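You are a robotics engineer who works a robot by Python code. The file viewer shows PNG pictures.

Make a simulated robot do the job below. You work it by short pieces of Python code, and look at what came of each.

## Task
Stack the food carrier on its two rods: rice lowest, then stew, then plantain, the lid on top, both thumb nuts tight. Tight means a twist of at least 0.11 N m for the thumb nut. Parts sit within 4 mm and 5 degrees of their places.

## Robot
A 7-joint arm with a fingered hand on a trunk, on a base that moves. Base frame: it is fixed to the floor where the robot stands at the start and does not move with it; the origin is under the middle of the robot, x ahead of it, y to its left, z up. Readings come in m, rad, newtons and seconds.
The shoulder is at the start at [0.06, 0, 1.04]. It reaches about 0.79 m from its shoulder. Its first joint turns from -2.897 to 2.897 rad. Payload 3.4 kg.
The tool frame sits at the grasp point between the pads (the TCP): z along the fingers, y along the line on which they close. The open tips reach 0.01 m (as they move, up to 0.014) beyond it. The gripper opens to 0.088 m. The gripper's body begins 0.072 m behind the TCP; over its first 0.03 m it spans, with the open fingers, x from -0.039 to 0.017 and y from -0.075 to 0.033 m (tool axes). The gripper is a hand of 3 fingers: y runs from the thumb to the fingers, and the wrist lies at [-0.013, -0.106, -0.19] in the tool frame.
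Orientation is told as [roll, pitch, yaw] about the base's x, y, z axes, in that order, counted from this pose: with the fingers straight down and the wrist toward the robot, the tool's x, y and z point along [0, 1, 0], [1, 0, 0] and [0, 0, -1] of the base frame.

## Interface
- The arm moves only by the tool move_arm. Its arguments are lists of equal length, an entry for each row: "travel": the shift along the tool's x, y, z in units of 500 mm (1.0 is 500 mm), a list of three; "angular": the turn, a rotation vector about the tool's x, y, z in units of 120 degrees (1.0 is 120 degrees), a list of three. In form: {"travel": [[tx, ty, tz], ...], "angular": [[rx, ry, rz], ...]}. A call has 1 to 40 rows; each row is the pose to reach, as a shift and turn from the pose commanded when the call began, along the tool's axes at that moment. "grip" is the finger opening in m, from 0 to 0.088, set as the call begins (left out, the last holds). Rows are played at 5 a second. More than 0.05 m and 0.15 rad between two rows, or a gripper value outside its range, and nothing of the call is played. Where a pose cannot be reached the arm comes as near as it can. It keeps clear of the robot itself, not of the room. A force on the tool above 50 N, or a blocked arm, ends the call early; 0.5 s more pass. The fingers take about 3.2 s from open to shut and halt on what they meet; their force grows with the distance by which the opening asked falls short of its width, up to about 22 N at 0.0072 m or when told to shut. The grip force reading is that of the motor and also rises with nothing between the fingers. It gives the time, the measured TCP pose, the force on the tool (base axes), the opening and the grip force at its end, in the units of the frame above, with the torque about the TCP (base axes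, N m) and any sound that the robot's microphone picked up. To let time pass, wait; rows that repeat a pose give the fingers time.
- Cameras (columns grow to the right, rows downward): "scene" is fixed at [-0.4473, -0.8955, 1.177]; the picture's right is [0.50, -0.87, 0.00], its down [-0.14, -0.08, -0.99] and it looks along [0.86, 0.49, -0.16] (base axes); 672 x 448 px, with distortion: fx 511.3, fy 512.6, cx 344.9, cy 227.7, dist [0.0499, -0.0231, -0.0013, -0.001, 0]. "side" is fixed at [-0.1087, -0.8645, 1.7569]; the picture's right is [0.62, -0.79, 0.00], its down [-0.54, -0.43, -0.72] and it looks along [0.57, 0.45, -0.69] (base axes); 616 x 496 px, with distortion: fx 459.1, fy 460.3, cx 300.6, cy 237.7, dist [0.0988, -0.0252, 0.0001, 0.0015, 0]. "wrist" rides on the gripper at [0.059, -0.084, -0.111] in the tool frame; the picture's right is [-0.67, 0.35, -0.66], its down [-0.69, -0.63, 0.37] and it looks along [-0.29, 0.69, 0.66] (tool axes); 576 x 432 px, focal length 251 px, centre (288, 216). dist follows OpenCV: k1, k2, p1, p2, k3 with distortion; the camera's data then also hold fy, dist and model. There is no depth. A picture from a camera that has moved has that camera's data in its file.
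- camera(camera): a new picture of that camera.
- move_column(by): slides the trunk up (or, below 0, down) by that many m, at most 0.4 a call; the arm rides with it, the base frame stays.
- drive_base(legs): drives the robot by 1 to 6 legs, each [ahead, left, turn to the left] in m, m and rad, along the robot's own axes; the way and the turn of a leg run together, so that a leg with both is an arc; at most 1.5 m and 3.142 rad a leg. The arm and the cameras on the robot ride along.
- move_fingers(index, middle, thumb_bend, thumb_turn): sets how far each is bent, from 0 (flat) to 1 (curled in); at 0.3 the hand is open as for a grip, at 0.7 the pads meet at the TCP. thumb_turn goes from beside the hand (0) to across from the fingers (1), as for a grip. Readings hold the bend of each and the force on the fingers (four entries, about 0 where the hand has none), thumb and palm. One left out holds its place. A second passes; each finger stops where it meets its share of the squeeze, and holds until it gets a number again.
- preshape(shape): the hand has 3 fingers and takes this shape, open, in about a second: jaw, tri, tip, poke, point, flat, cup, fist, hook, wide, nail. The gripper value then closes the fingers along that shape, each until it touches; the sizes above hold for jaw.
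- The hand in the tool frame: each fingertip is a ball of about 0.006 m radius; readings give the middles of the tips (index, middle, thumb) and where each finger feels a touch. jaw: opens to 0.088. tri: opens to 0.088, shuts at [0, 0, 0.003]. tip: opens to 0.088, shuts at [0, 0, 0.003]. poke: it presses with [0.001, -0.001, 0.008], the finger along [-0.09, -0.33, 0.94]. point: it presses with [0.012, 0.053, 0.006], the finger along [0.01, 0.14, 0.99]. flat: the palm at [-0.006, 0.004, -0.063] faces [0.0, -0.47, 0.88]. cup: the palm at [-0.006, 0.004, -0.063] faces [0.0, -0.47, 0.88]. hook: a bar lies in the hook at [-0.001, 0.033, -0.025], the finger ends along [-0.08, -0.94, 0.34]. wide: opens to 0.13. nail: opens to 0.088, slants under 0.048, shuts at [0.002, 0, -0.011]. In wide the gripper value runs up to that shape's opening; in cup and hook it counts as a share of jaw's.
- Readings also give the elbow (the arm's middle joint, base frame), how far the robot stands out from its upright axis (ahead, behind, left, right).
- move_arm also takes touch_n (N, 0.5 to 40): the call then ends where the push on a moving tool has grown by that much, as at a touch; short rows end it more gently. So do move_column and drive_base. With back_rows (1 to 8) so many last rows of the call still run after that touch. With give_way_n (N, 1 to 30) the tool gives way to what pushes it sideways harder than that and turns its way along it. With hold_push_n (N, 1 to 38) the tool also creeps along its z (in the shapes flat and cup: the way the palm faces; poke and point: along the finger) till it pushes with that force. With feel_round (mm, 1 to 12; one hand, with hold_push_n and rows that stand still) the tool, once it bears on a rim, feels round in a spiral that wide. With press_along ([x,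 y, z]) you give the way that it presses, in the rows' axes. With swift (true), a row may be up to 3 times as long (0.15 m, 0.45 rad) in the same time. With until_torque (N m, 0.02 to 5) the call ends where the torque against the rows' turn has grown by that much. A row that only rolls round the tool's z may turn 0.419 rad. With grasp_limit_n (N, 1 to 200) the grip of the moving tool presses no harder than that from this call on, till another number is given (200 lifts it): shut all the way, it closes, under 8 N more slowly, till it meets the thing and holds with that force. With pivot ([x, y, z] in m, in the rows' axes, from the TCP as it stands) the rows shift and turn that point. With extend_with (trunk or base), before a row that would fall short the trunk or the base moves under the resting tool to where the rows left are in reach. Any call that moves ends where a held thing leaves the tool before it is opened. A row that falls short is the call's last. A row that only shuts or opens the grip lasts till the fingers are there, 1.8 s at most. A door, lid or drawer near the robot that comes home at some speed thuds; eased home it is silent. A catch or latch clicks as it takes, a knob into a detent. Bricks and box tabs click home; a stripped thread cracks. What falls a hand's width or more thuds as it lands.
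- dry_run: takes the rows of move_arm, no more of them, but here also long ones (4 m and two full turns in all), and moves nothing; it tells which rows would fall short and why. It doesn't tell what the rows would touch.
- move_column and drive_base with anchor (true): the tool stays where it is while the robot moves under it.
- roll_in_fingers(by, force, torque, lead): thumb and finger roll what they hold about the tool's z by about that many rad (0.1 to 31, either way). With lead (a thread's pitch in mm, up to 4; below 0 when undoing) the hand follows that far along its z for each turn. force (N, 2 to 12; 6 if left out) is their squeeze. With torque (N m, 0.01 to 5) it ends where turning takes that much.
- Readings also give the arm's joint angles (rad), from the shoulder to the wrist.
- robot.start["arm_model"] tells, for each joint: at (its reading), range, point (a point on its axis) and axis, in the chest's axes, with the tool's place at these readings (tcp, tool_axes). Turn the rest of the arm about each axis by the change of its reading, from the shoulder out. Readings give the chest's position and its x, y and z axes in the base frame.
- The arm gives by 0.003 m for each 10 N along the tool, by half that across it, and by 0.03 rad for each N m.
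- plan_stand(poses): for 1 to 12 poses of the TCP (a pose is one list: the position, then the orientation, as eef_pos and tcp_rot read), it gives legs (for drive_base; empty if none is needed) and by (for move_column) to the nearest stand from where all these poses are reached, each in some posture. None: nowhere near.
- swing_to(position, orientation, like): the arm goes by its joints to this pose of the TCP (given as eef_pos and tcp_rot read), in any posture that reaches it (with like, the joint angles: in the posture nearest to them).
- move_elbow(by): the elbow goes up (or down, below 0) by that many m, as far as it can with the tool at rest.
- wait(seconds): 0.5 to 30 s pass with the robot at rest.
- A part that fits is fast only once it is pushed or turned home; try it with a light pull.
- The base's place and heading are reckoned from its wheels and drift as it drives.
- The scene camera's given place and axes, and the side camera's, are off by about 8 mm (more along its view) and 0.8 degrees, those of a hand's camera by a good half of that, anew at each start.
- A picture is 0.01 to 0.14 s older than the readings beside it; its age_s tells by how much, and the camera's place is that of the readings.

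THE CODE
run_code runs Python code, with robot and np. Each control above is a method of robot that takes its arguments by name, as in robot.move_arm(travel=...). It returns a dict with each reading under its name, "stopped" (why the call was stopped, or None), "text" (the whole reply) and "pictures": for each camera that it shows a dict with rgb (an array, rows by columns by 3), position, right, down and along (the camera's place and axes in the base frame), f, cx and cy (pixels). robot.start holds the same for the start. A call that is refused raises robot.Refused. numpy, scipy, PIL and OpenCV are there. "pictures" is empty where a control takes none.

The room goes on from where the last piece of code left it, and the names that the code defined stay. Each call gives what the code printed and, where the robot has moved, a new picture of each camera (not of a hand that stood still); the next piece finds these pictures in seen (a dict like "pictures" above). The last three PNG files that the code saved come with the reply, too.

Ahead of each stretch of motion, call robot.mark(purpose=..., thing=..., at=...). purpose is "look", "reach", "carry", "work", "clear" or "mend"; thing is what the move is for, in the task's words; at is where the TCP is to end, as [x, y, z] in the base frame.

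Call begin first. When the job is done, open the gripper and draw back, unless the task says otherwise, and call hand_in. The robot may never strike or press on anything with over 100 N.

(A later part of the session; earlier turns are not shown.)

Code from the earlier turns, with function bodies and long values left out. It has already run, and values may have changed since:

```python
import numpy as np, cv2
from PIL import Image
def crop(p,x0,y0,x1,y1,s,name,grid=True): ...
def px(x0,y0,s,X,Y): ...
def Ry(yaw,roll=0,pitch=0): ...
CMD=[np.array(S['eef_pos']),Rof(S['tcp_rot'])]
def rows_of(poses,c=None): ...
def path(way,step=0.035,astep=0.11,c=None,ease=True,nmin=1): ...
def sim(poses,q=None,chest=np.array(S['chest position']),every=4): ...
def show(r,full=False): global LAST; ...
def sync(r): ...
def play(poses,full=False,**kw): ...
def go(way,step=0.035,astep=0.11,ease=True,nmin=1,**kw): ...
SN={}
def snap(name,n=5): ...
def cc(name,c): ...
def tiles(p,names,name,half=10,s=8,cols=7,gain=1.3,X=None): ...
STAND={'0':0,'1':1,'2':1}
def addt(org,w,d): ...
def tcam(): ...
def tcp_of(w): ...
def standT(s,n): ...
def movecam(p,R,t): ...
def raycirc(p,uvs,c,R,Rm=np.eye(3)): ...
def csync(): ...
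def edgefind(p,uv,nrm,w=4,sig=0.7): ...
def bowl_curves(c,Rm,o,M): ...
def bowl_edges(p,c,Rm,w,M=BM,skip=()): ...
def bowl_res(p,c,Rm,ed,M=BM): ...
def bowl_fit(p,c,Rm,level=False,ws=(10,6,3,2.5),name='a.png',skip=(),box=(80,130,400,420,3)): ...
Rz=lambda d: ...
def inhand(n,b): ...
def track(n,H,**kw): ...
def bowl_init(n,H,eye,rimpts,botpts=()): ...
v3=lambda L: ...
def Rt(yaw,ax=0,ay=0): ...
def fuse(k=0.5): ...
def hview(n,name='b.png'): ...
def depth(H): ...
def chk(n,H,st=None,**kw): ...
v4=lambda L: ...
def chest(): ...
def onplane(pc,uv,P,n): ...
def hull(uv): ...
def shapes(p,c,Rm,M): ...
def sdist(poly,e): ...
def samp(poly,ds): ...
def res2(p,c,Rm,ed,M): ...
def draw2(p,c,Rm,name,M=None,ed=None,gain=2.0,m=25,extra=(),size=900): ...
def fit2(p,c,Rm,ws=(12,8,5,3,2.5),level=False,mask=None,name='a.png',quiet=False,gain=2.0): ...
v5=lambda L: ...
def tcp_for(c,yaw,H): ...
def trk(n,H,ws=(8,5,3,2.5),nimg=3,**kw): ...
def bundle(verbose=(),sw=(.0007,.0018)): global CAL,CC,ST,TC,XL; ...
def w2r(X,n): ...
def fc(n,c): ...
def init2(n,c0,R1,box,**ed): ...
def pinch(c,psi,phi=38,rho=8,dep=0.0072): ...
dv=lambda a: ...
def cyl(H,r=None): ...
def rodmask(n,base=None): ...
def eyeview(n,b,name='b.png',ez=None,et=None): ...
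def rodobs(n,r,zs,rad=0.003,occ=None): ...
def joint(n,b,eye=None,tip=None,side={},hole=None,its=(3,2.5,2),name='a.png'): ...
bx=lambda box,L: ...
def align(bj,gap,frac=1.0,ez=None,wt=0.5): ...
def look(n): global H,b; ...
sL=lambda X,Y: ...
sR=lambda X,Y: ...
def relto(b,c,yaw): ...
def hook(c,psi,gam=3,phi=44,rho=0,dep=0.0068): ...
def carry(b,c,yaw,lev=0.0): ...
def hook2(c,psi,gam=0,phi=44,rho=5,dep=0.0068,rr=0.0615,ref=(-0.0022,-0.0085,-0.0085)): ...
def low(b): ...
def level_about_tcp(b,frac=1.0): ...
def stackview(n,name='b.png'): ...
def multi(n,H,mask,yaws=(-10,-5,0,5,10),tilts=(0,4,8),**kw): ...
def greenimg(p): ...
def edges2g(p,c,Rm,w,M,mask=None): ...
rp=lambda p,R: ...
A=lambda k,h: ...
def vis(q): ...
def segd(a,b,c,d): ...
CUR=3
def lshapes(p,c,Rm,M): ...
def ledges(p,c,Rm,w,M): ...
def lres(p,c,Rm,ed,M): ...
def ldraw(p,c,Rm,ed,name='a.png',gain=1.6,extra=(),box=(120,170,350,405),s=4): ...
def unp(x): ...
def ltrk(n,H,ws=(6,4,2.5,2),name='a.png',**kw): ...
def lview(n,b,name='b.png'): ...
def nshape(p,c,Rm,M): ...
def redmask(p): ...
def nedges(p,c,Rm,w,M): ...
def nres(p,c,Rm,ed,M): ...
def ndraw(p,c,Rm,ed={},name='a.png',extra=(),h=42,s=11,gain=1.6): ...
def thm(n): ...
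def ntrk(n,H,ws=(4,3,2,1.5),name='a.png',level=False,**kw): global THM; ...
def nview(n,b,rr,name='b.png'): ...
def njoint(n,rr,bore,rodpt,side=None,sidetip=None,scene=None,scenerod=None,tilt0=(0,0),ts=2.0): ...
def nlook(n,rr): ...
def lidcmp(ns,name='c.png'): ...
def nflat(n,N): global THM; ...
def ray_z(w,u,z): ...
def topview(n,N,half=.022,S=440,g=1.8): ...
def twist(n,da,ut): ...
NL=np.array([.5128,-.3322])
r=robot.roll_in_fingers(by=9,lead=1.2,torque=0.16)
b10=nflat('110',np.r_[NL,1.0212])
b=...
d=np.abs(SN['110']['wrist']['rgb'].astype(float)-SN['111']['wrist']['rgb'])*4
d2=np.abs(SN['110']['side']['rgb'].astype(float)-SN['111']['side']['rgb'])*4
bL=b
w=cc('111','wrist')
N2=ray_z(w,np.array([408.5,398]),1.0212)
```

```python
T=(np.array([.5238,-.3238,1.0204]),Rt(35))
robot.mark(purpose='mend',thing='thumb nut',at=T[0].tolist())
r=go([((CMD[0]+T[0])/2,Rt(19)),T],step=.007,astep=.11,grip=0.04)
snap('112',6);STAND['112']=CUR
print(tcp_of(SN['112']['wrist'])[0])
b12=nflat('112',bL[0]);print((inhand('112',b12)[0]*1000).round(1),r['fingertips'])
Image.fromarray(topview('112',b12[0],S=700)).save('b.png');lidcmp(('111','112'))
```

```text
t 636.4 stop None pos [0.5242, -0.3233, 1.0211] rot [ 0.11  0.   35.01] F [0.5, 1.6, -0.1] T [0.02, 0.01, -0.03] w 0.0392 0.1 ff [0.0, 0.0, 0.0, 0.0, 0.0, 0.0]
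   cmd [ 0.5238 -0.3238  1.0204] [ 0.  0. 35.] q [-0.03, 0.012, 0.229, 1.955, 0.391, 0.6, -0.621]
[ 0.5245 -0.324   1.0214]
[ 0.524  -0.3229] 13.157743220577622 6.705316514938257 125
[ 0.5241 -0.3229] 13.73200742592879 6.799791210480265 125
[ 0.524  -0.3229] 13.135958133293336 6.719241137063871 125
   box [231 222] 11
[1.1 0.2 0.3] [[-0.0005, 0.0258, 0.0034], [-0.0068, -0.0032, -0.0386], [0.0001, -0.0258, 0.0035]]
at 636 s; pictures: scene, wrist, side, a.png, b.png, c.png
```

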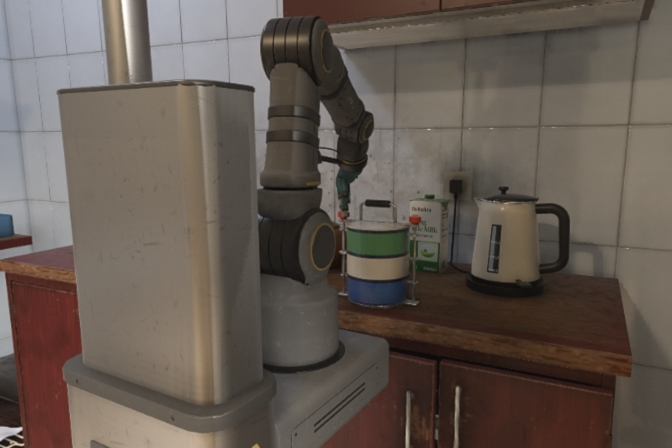

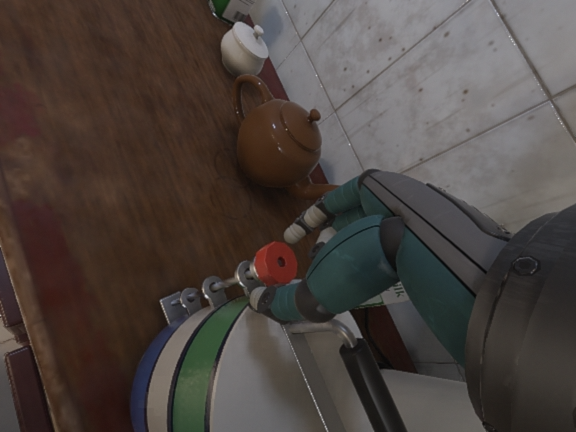

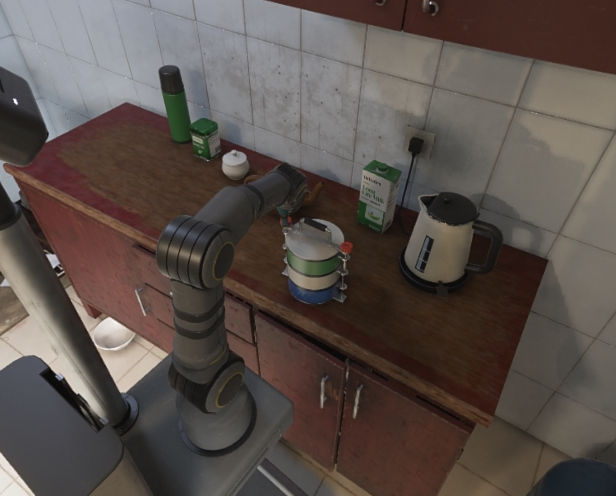

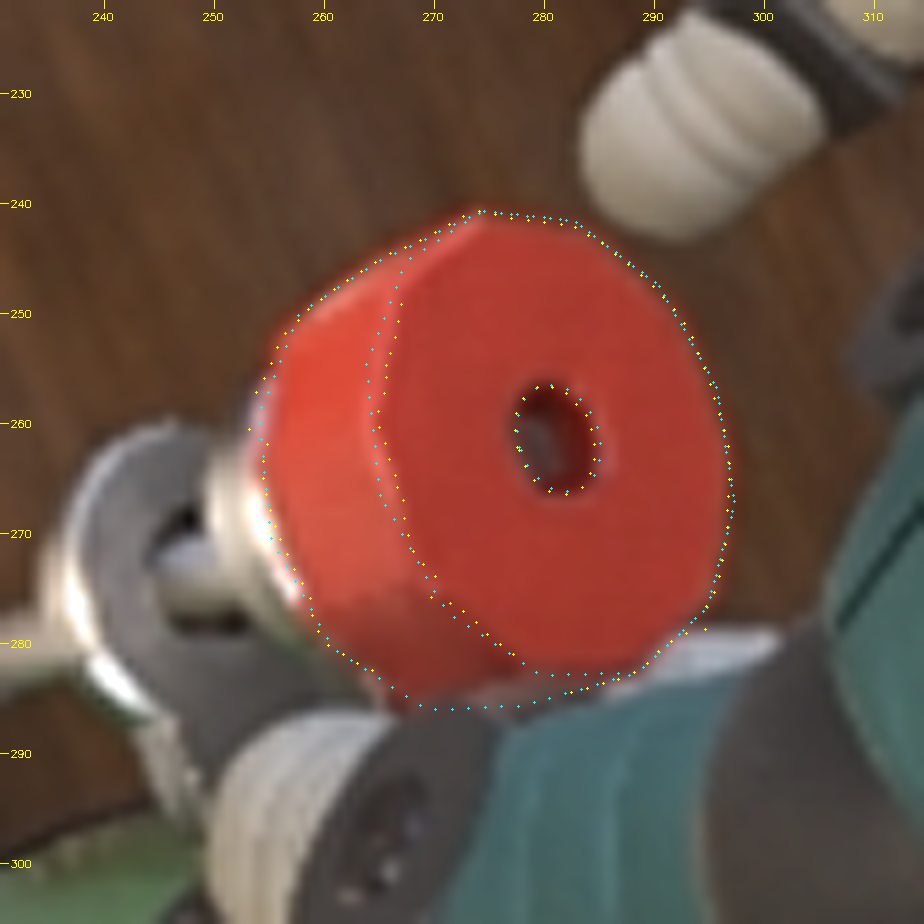

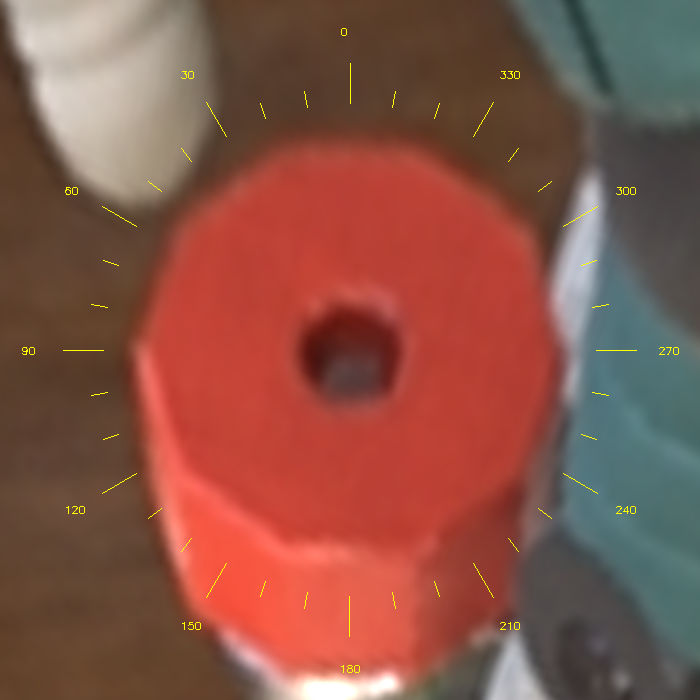

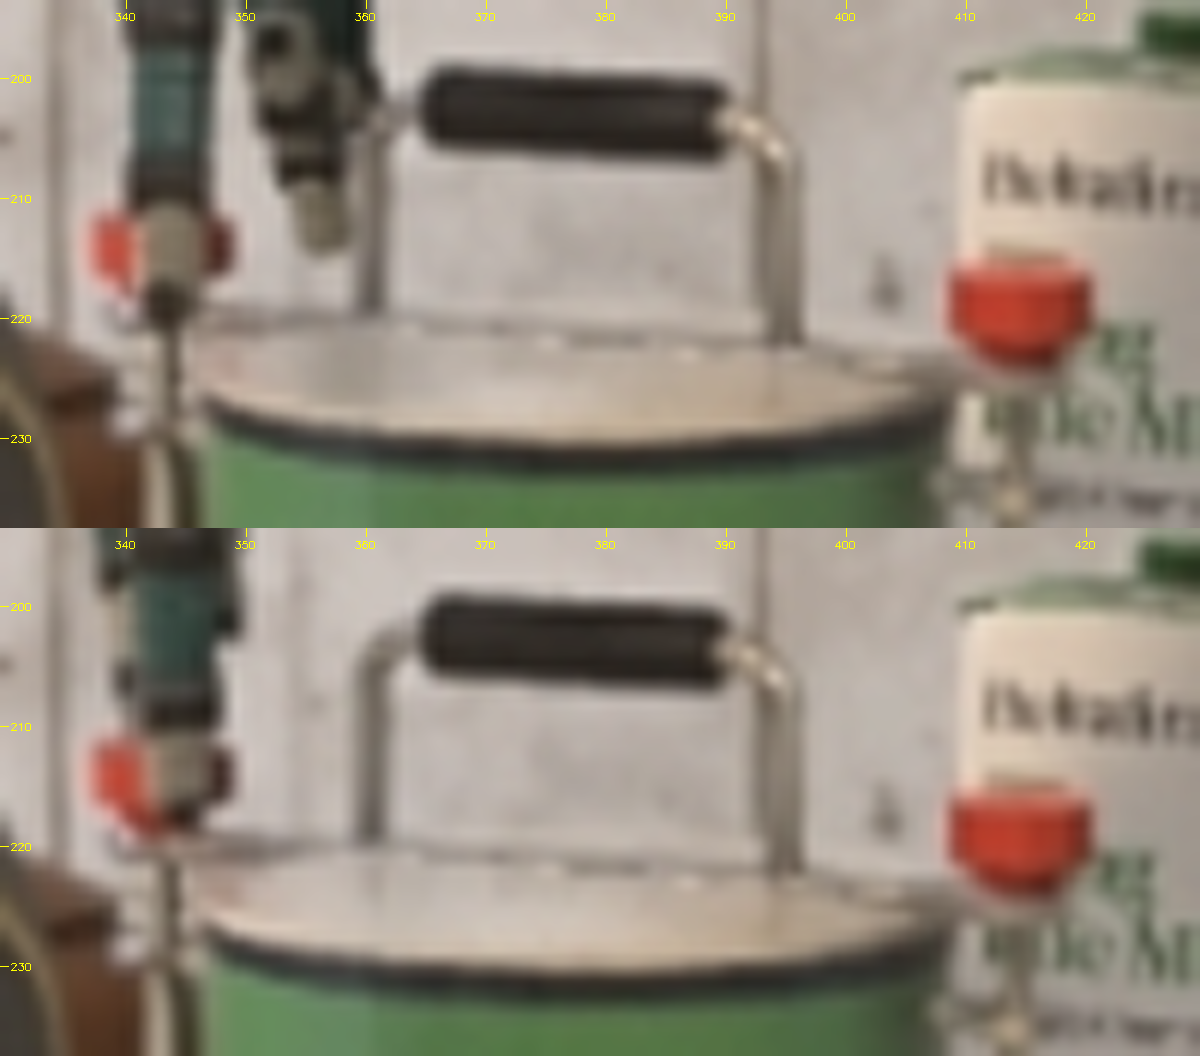

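```python
T=(CMD[0]+CMD[1]@[.0011,-.0002,.0013],CMD[1])
robot.mark(purpose='work',thing='thumb nut',at=T[0].tolist())
r=play([T,T],grip=0.0,grasp_limit_n=16)
print(r['fingertips'],r.get('touch'))
snap('113',4);STAND['113']=CUR
if not r['stopped'] and np.linalg.norm(r['ft_force'])<5 and r['finger forces'][0]>9:
    r=twist(40,.015,.15)
    snap('114',6);STAND['114']=CUR
    Image.fromarray(np.hstack([topview(k,nflat(k,bL[0])[0],S=600) for k in ('113','114')])).save('b.png');lidcmp(('112','114'))
```

```text
t 637.4 stop None pos [0.5237, -0.3224, 1.0205] rot [ 0.11  0.   35.01] F [-0.1, 0.3, 0.2] T [0.01, 0.0, 0.0] w 0.0201 8.4 ff [1.7, 0.0, 0.0, 0.0, 1.2, 0.0]
   cmd [ 0.523  -0.323   1.0191] [ 0.  0. 35.] q [-0.031, 0.012, 0.23, 1.958, 0.389, 0.595, -0.62]
[[-0.0005, 0.0152, 0.0037], [-0.0068, -0.0032, -0.0386], [-0.0001, -0.0195, 0.0028]] [[0.0002, 0.0119, 0.0031], None, [-0.0006, -0.013, 0.0031]]
at 637 s; pictures: scene, wrist, side
```

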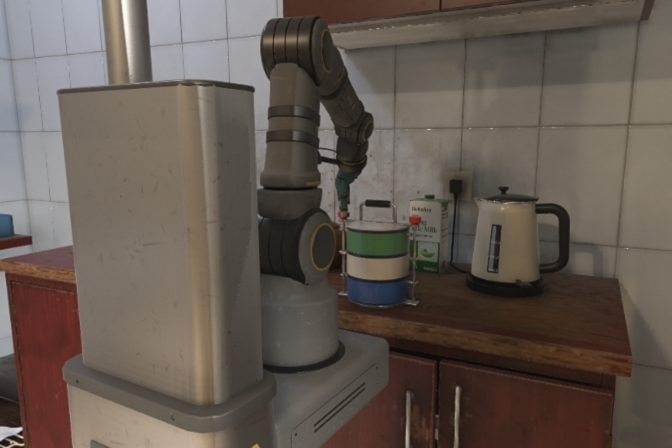

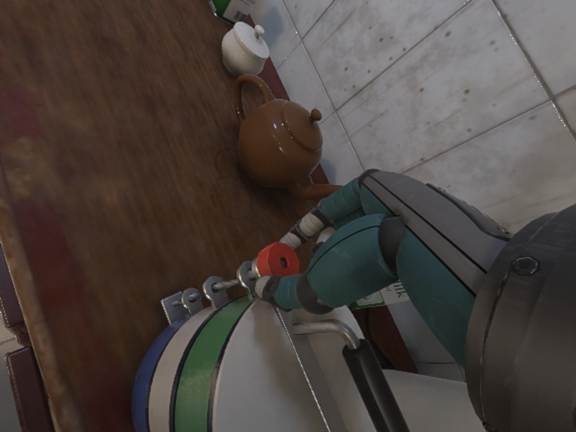

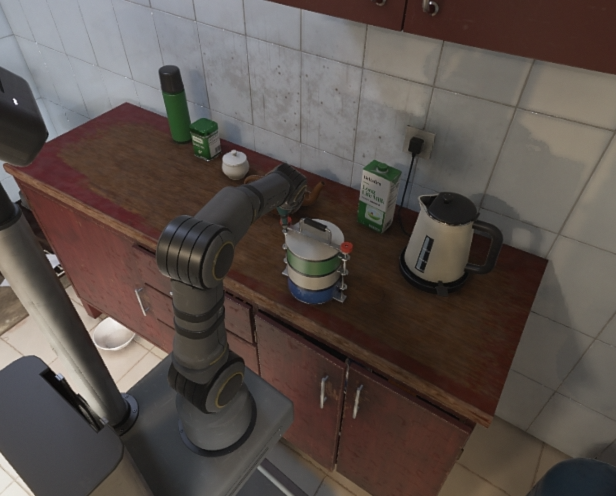

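```python
r=robot.wait(seconds=0.7);show(r)
if np.linalg.norm(r['ft_force'])<5 and r['finger forces'][0]>9:
    r=twist(40,.015,.15)
    snap('114',6);STAND['114']=CUR
    Image.fromarray(np.hstack([topview(k,nflat(k,bL[0])[0],S=600) for k in ('113','114')])).save('b.png');lidcmp(('112','114'))
```

```text
t 638.1 stop None pos [0.524, -0.3228, 1.0202] rot [ 0.11  0.   35.01] F [-0.7, -1.6, -0.3] T [0.0, -0.03, -0.04] w 0.0194 15.7 ff [14.3, 0.0, 0.0, 0.1, 14.3, 0.0]
   cmd [ 0.523  -0.323   1.0191] [ 0.  0. 35.] q [-0.03, 0.012, 0.229, 1.958, 0.389, 0.595, -0.62]
clock: 642.9
eef_pos: [0.5236, -0.3227, 1.0187]
tcp_rot: [-0.001, -0.004, 0.416]
ft_force: [-0.2, -1.1, 1.0]
wrist_torque: [0.01, -0.01, 0.14]
gripper_width: 0.0191
gripper_force: 16.3
shape: tip
bend: [0.62, 1.0, 0.6, 1.0]
finger forces: [16.4, 0.0, 0.0, 0.0, 16.5, 0.0]
fingertips: [[0.001, 0.0148, 0.0037], [-0.0072, -0.0025, -0.0488], [-0.0007, -0.0167, 0.0021]]
touch: [[0.0015, 0.0121, 0.0027], -, [0.0008, -0.0132, 0.0022]]
joint angles: [-0.058, -0.019, 0.26, 1.995, 0.136, 0.524, -0.202]
elbow: [0.1474, -0.4669, 1.3014]
joints allow a turn about the tool's z of: [0.0, -2.269]
trunk travel left (down, up): [-0.512, 0.078]
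robot x, y, heading: [0.0626, -0.4775, -0.01]
stands out: [0.502, 0.277, 0.274, 0.275]
chest position: [0.0577, -0.476, 1.04]
chest axes: [[1.0, -0.0097, 0.0005], [0.0097, 1.0, -0.0006], [-0.0005, 0.0006, 1.0]]
stopped in row 15: the torque grew by the amount asked; the commanded pose is now the measured one
[ 0.5241 -0.3219] -1.5373197196504536 7.200008055856198 99
[ 0.524  -0.3219] 17.50420099995839 7.2614936629228914 99
[ 0.524  -0.3219] 27.88087375958658 7.324459251009927 100
   box [233 223] 11
[ 0.5235 -0.3228] 15.798872899334974 5.881068373358056 95
[ 0.5235 -0.3227] 16.551409803616085 5.914518656164709 96
[ 0.5235 -0.3228] 15.780275700927724 5.877757804893337 95
   box [234 223] 11
at 643 s; pictures: scene, wrist, side, a.png, b.png, c.png
```

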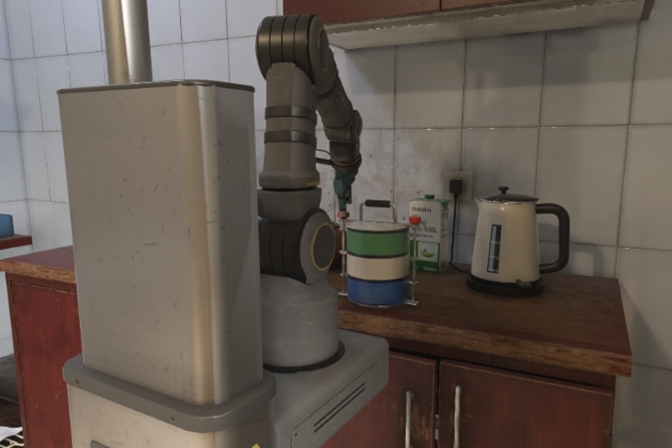

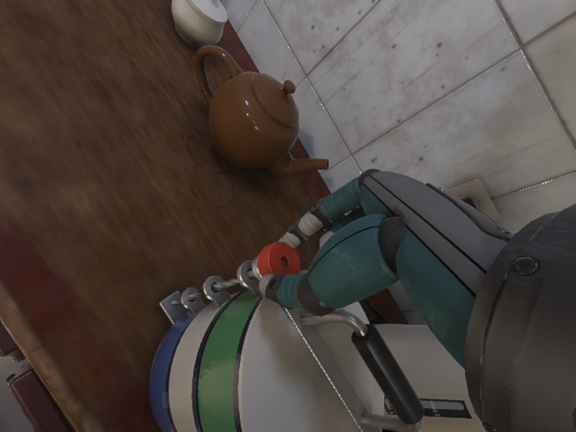

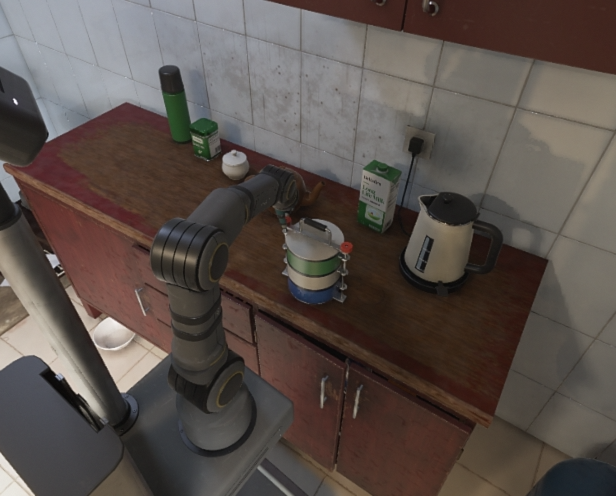

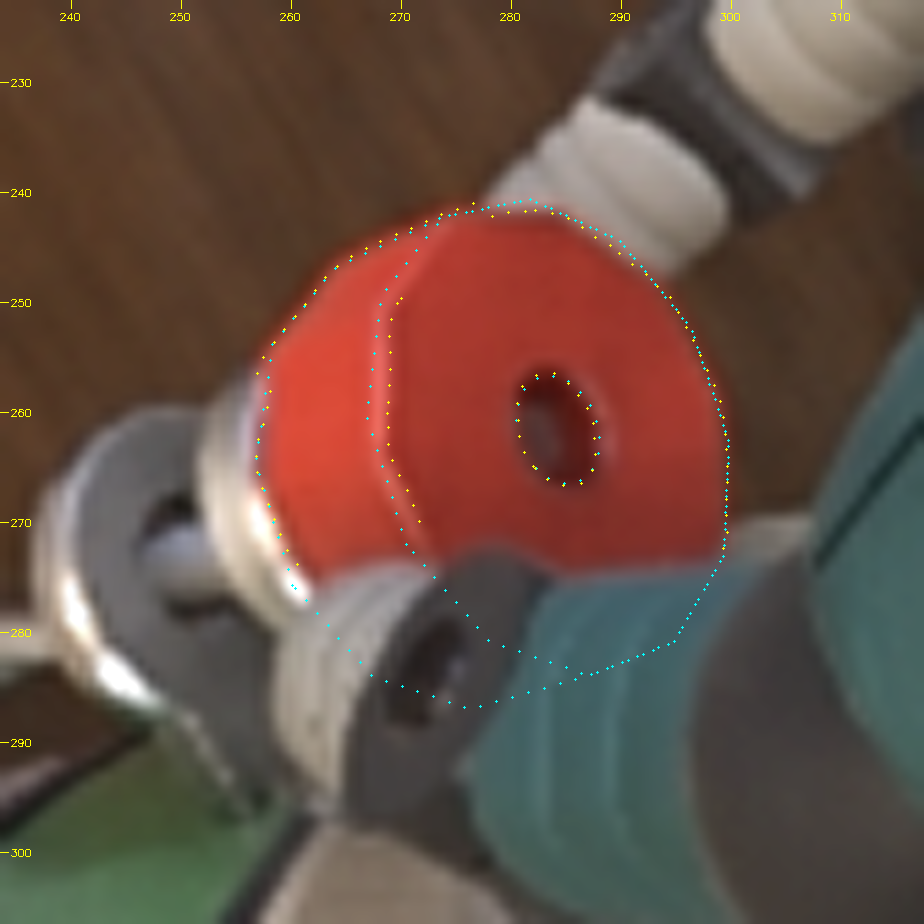

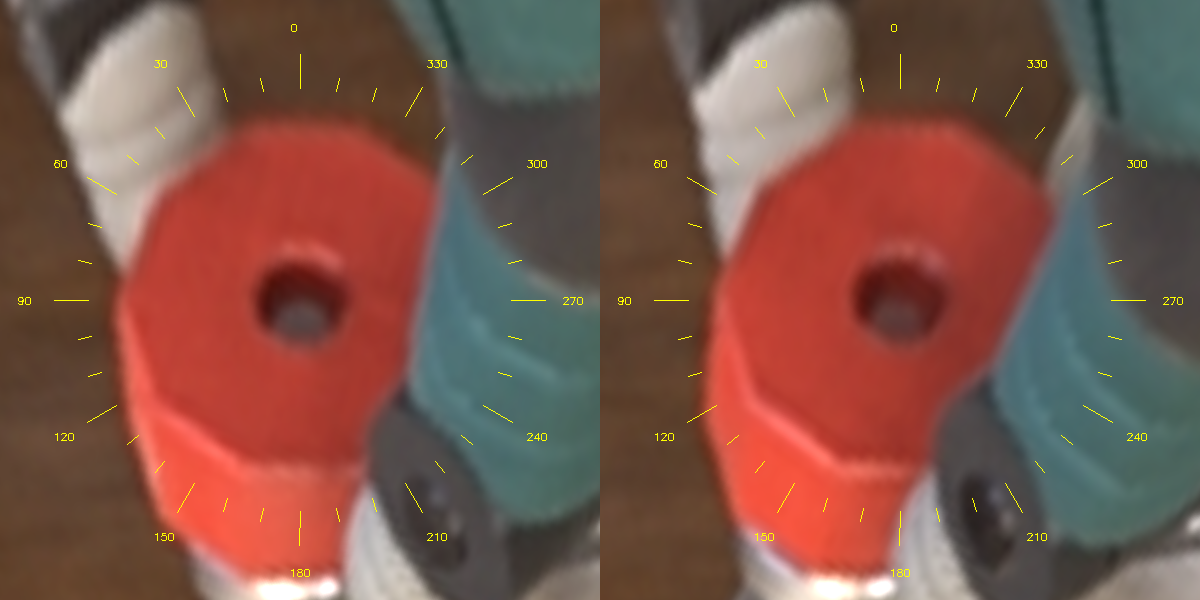

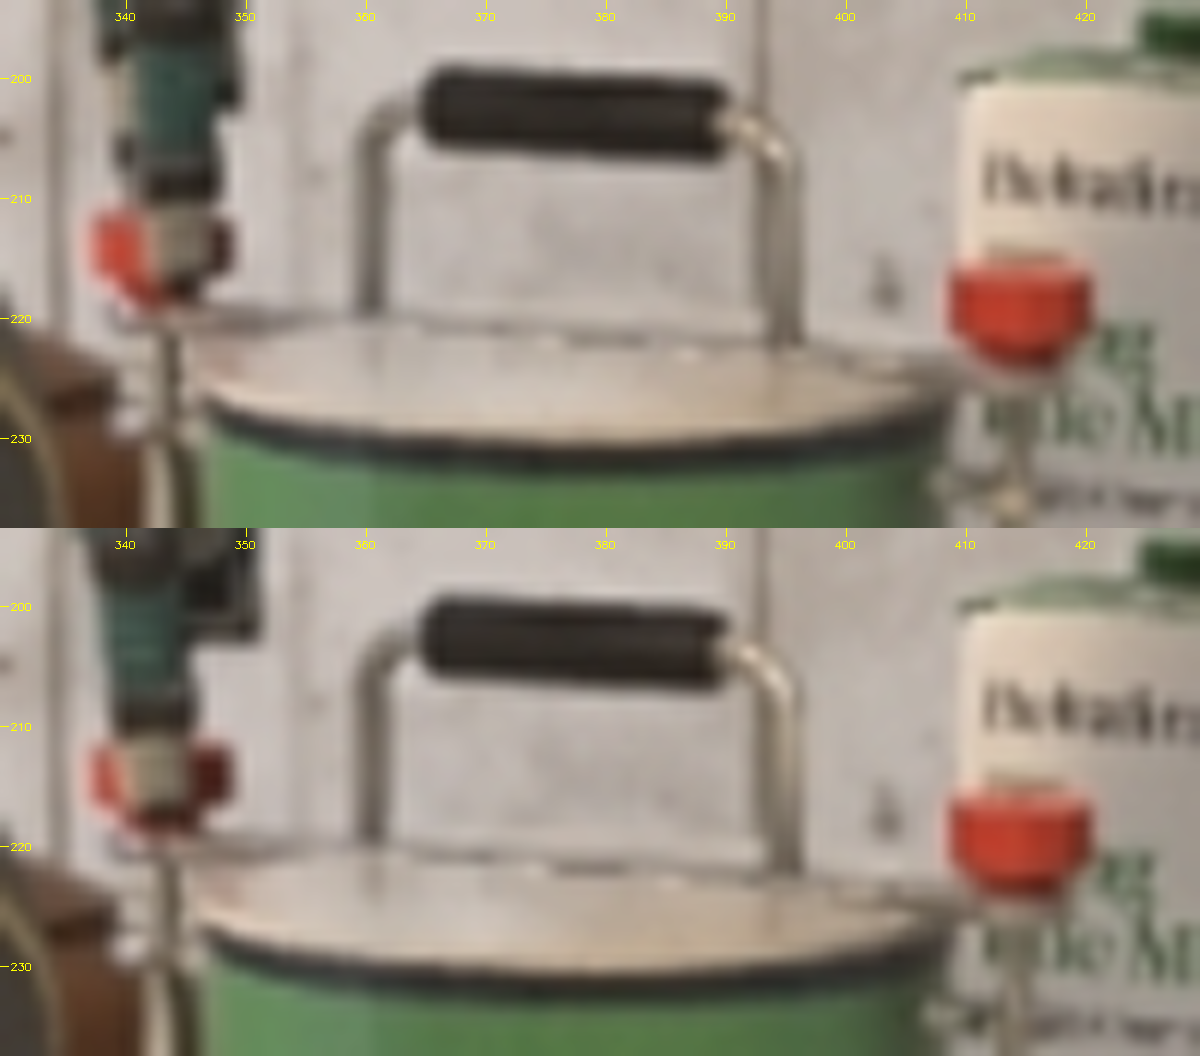

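```python
for i in range(2):
    r=robot.wait(seconds=0.5);print(r['wrist_torque'],r['ft_force'],r.get('mean force'))
show(r)
snap('115',6);STAND['115']=CUR
Image.fromarray(np.hstack([topview(k,nflat(k,bL[0])[0],S=600) for k in ('112','115')])).save('b.png')
# right nut: phase relative to the bar before and after the left one was tightened
w=cc('111','wrist');N2=ray_z(w,np.array(px(370,365,12,455,402)),1.0212)
w9=cc('109','wrist');N9=ray_z(w9,np.array([422,358.5]),1.0212)
Image.fromarray(np.hstack([topview('108',np.array([.5447,-.4943,1.0215]),S=500),topview('109',N9,S=500),topview('111',N2,S=500)])).save('a.png')
```

```text
[0.04, -0.02, 0.17] [0.6, -0.3, 1.1] [0.4, -1.06, 0.45]
[0.0, 0.01, 0.15] [0.9, -1.8, 0.7] [0.47, -0.74, 0.73]
t 643.9 stop None pos [0.5237, -0.3228, 1.0187] rot [-0.06 -0.23 23.95] F [0.9, -1.8, 0.7] T [0.0, 0.01, 0.15] w 0.019 15.7 ff [16.5, 0.0, 0.0, 0.0, 16.4, 0.0]
   cmd [ 0.5236 -0.3227  1.0187] [-0.06 -0.23 23.84] q [-0.058, -0.019, 0.26, 1.995, 0.138, 0.524, -0.204]
[ 0.524  -0.3229] 13.157743220577622 6.705316514938257 125
[ 0.5241 -0.3229] 13.73200742592879 6.799791210480265 125
[ 0.524  -0.3229] 13.135958133293336 6.719241137063871 125
   box [231 222] 11
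[ 0.5235 -0.3227] 15.557364781917762 5.05119581561287 92
[ 0.5235 -0.3227] 16.485788948992628 5.348836214340204 92
[ 0.5235 -0.3227] 16.52703489102323 5.314785808637384 91
   box [234 222] 11
at 644 s; pictures: scene, wrist, side, b.png, a.png
```

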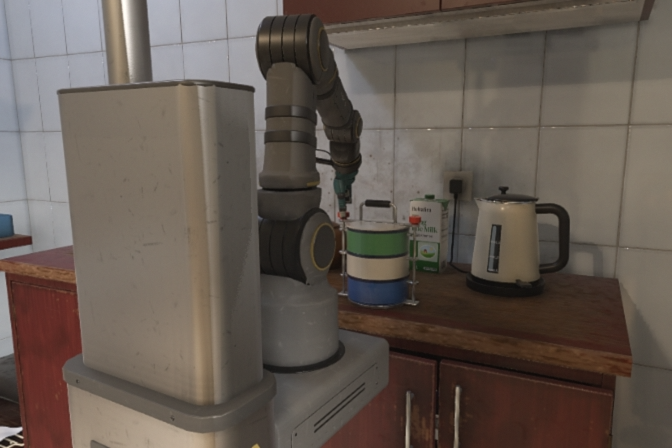

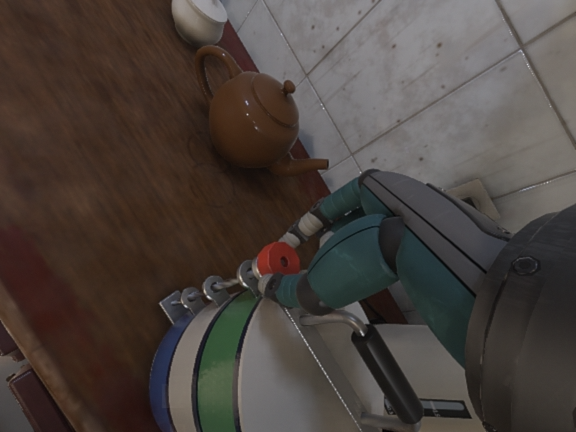

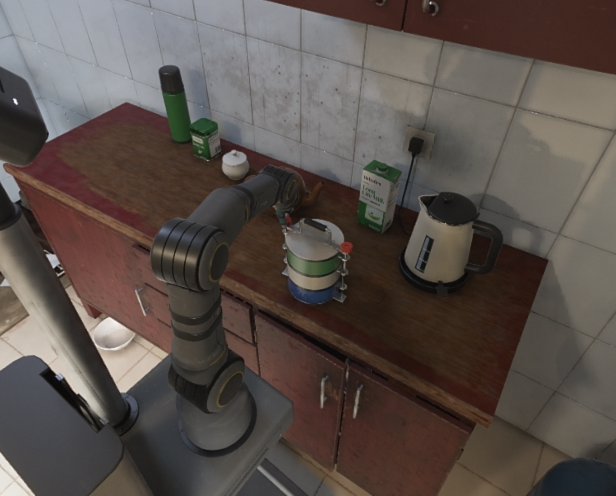

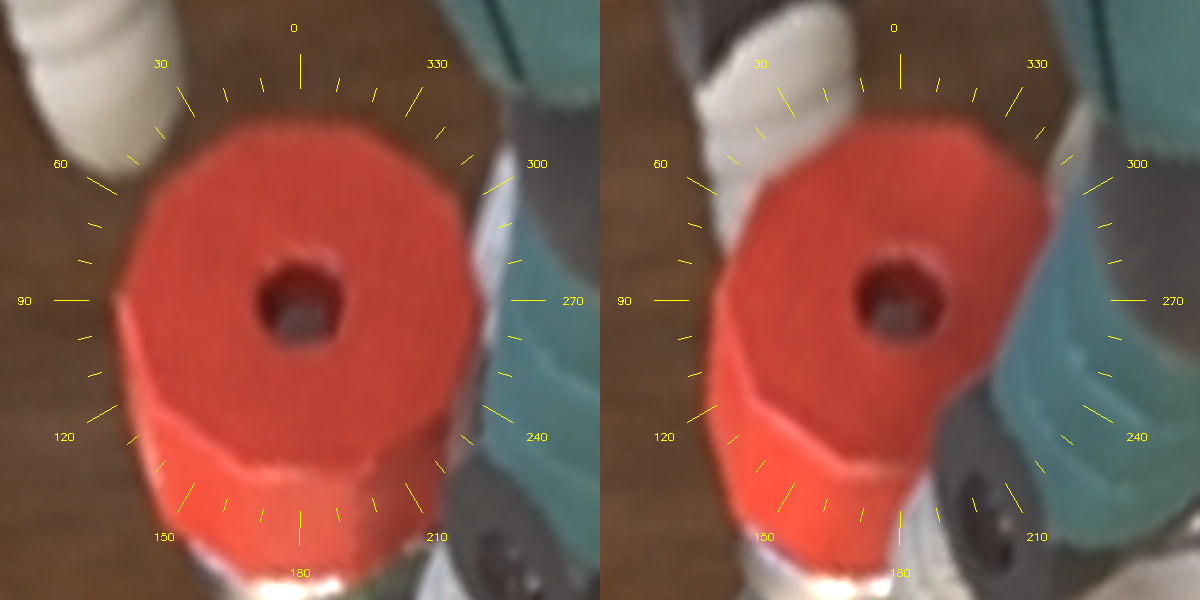

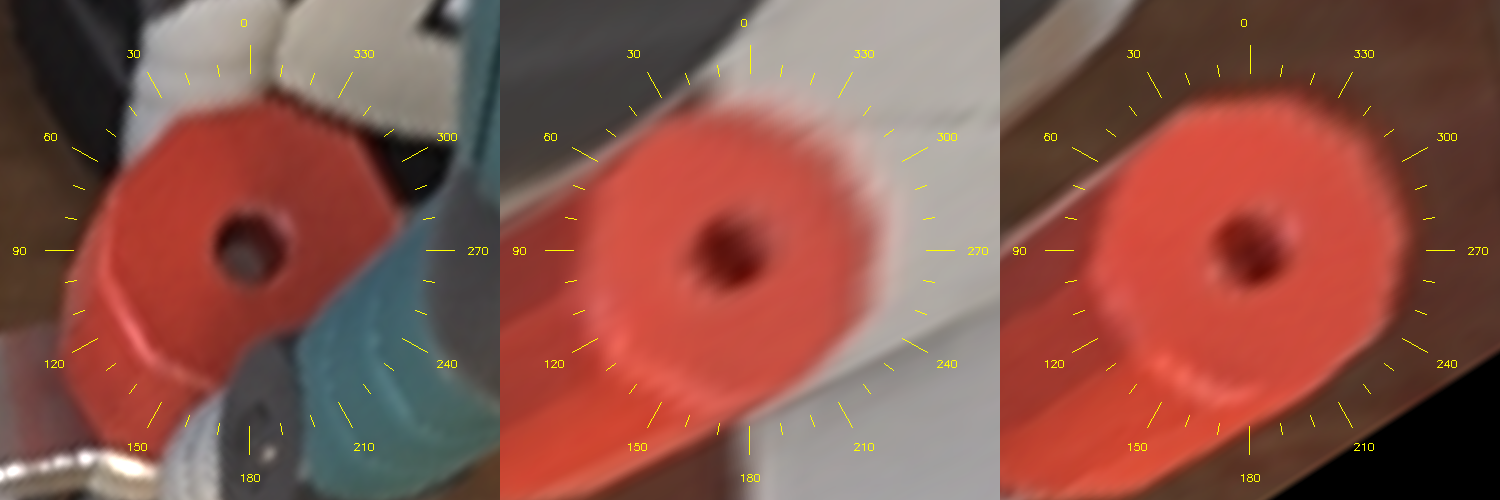

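```python
r=twist(4,.015,.06)
snap('116',6);STAND['116']=CUR
Image.fromarray(np.hstack([topview(k,nflat(k,bL[0])[0],S=600) for k in ('115','116')])).save('b.png')
```

```text
clock: 645.2
eef_pos: [0.524, -0.3232, 1.0187]
tcp_rot: [-0.003, -0.004, 0.355]
ft_force: [0.9, -1.6, 0.4]
wrist_torque: [0.01, 0.0, 0.21]
gripper_width: 0.019
gripper_force: 16.0
shape: tip
bend: [0.62, 1.0, 0.6, 1.0]
finger forces: [16.1, 0.0, 0.1, 0.1, 16.0, 0.0]
fingertips: [[0.001, 0.0148, 0.0037], [-0.0072, -0.0025, -0.0488], [0.0018, -0.0164, 0.0015]]
touch: [[0.0008, 0.0125, 0.0023], -, [0.0012, -0.0129, 0.0015]]
joint angles: [-0.061, -0.023, 0.274, 1.998, 0.044, 0.517, -0.061]
elbow: [0.1458, -0.4675, 1.2966]
joints allow a turn about the tool's z of: [0.0, -2.443]
trunk travel left (down, up): [-0.512, 0.078]
robot x, y, heading: [0.0626, -0.4775, -0.01]
stands out: [0.503, 0.277, 0.274, 0.275]
chest position: [0.0577, -0.4762, 1.04]
chest axes: [[1.0, -0.0097, 0.0004], [0.0097, 1.0, -0.0005], [-0.0004, 0.0005, 1.0]]
[ 0.5235 -0.3227] 15.557364781917762 5.05119581561287 92
[ 0.5235 -0.3227] 16.485788948992628 5.348836214340204 92
[ 0.5235 -0.3227] 16.52703489102323 5.314785808637384 91
   box [234 222] 11
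[ 0.5239 -0.3233] 11.915212271372406 5.218121260686154 89
[ 0.5239 -0.3233] 12.200742419970178 5.161170772599962 90
[ 0.5239 -0.3233] 11.413901806047246 4.981250497465356 89
   box [233 222] 11
at 645 s; pictures: scene, wrist, side, a.png, b.png
```

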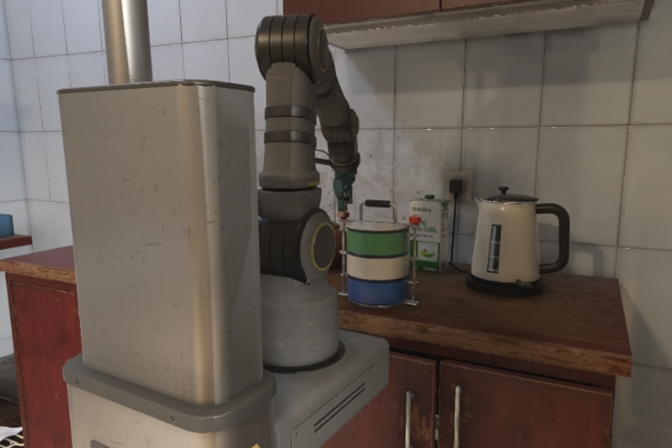

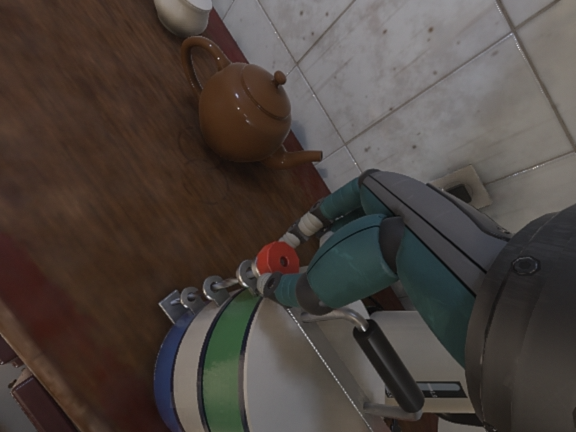

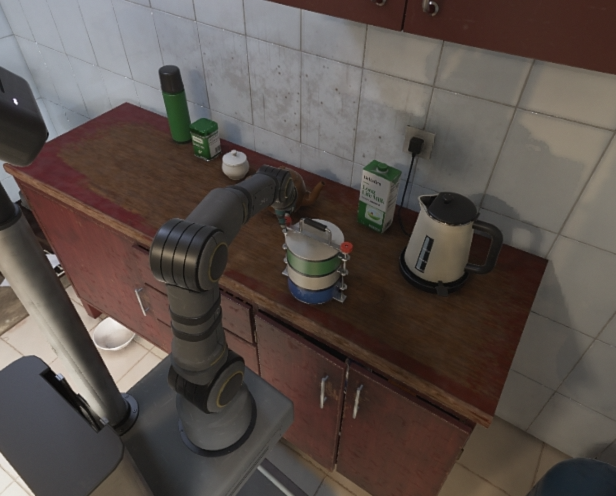

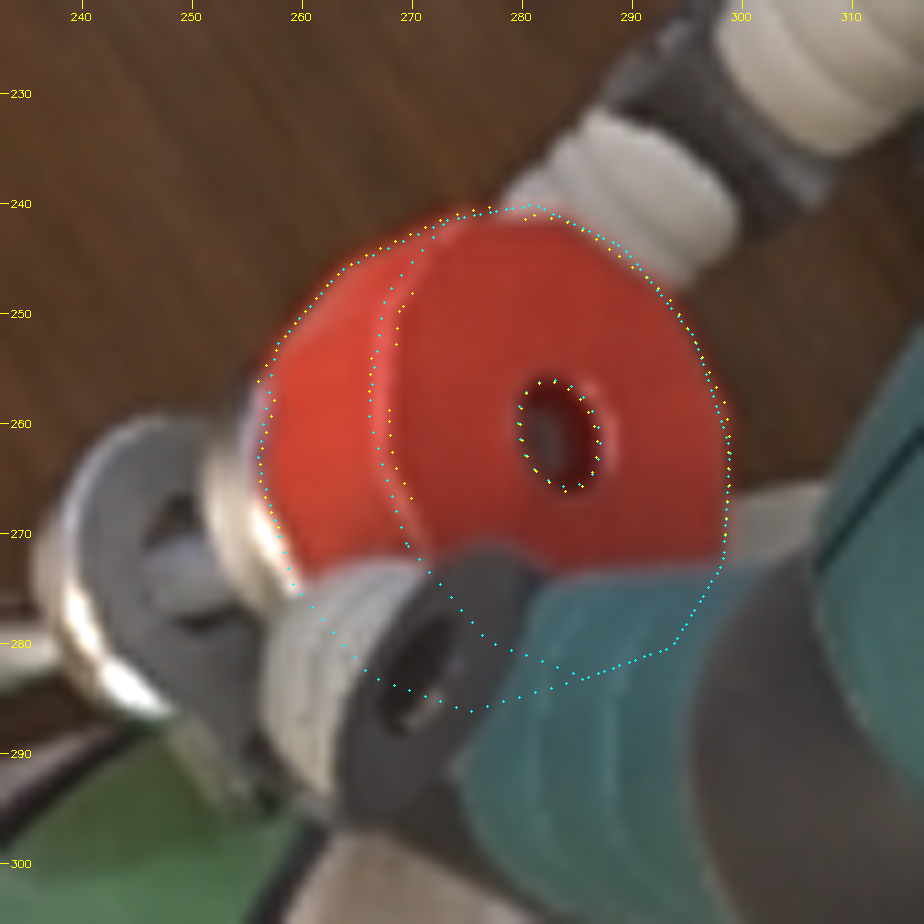

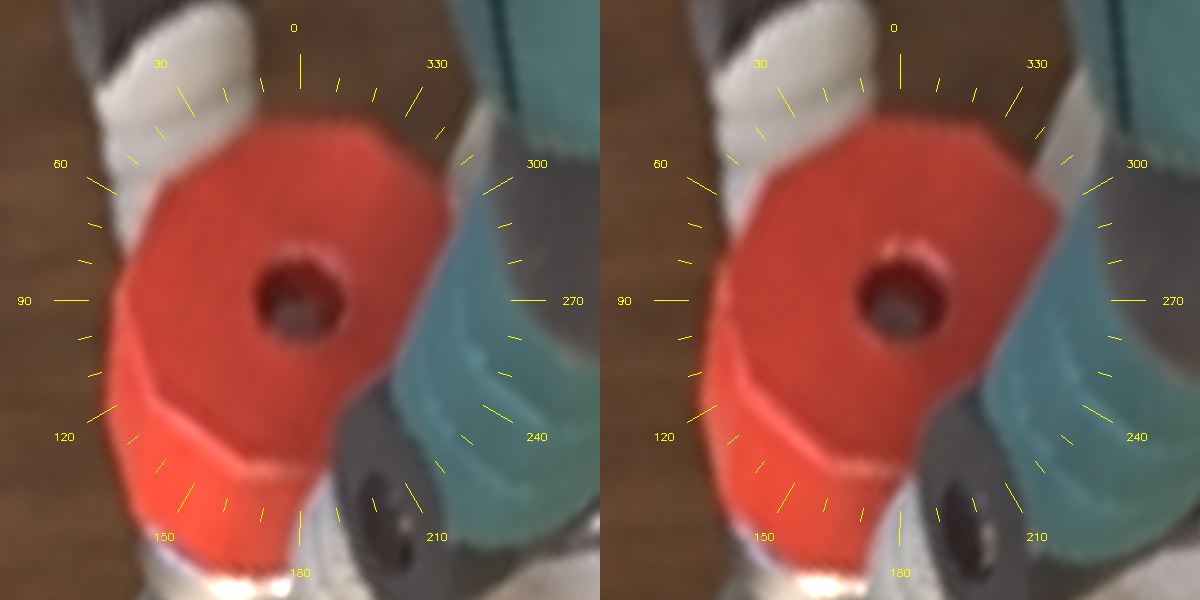

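```python
E=np.array([0.46,-0.25,1.13])
robot.mark(purpose='clear',thing='thumb nut',at=E.tolist())
r=play([tuple(CMD)],grip=0.042)
assert r['gripper_width']>0.034
p0=CMD[0].copy()
P=path([(p0+[0,0,.03],CMD[1]),(p0+[-.008,.012,.07],CMD[1]),(E,CMD[1])],step=.022)
r=play(P,grip=0.07)
snap('117',8);STAND['117']=CUR
Image.fromarray(np.hstack([crop(np.clip(SN['117']['scene']['rgb']*1.6,0,255),328,190,430,314,7,None),crop(np.clip(SN['117']['side']['rgb']*1.4,0,255),266,198,368,322,7,None)])).save('a.png')
lidcmp(('112','117'))
print(list(SN.keys())[:5])
k0=list(SN.keys())[0]
Image.fromarray(np.clip(np.hstack([SN[k0]['side']['rgb'],SN['117']['side']['rgb']])*1.3,0,255).astype(np.uint8)).save('b.png')
```

```text
t 646.8 stop None pos [0.5239, -0.3229, 1.0185] rot [-0.17 -0.23 20.17] F [0.0, -0.1, 0.3] T [0.01, 0.03, 0.01] w 0.0416 0.1 ff [0.0, 0.1, 0.0, 0.0, 0.0, 0.1]
   cmd [ 0.5236 -0.3227  1.0187] [-0.04 -0.23 20.4 ] q [-0.063, -0.024, 0.276, 2.0, 0.033, 0.515, -0.045]
t 649.3 stop None pos [0.4594, -0.248, 1.1312] rot [-0.29 -0.23 20.17] F [0.3, 0.3, -0.4] T [-0.01, -0.03, 0.0] w 0.072 0.1 ff [0.0, 0.0, 0.0, 0.1, 0.0, 0.0]
   cmd [ 0.46 -0.25  1.13] [-0.04 -0.23 20.4 ] q [-0.143, -0.18, 0.435, 1.782, -0.091, 0.892, 0.269]
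['1', '2', '0', '3', '4']
at 649 s; pictures: scene, wrist, side, a.png, c.png, b.png
```

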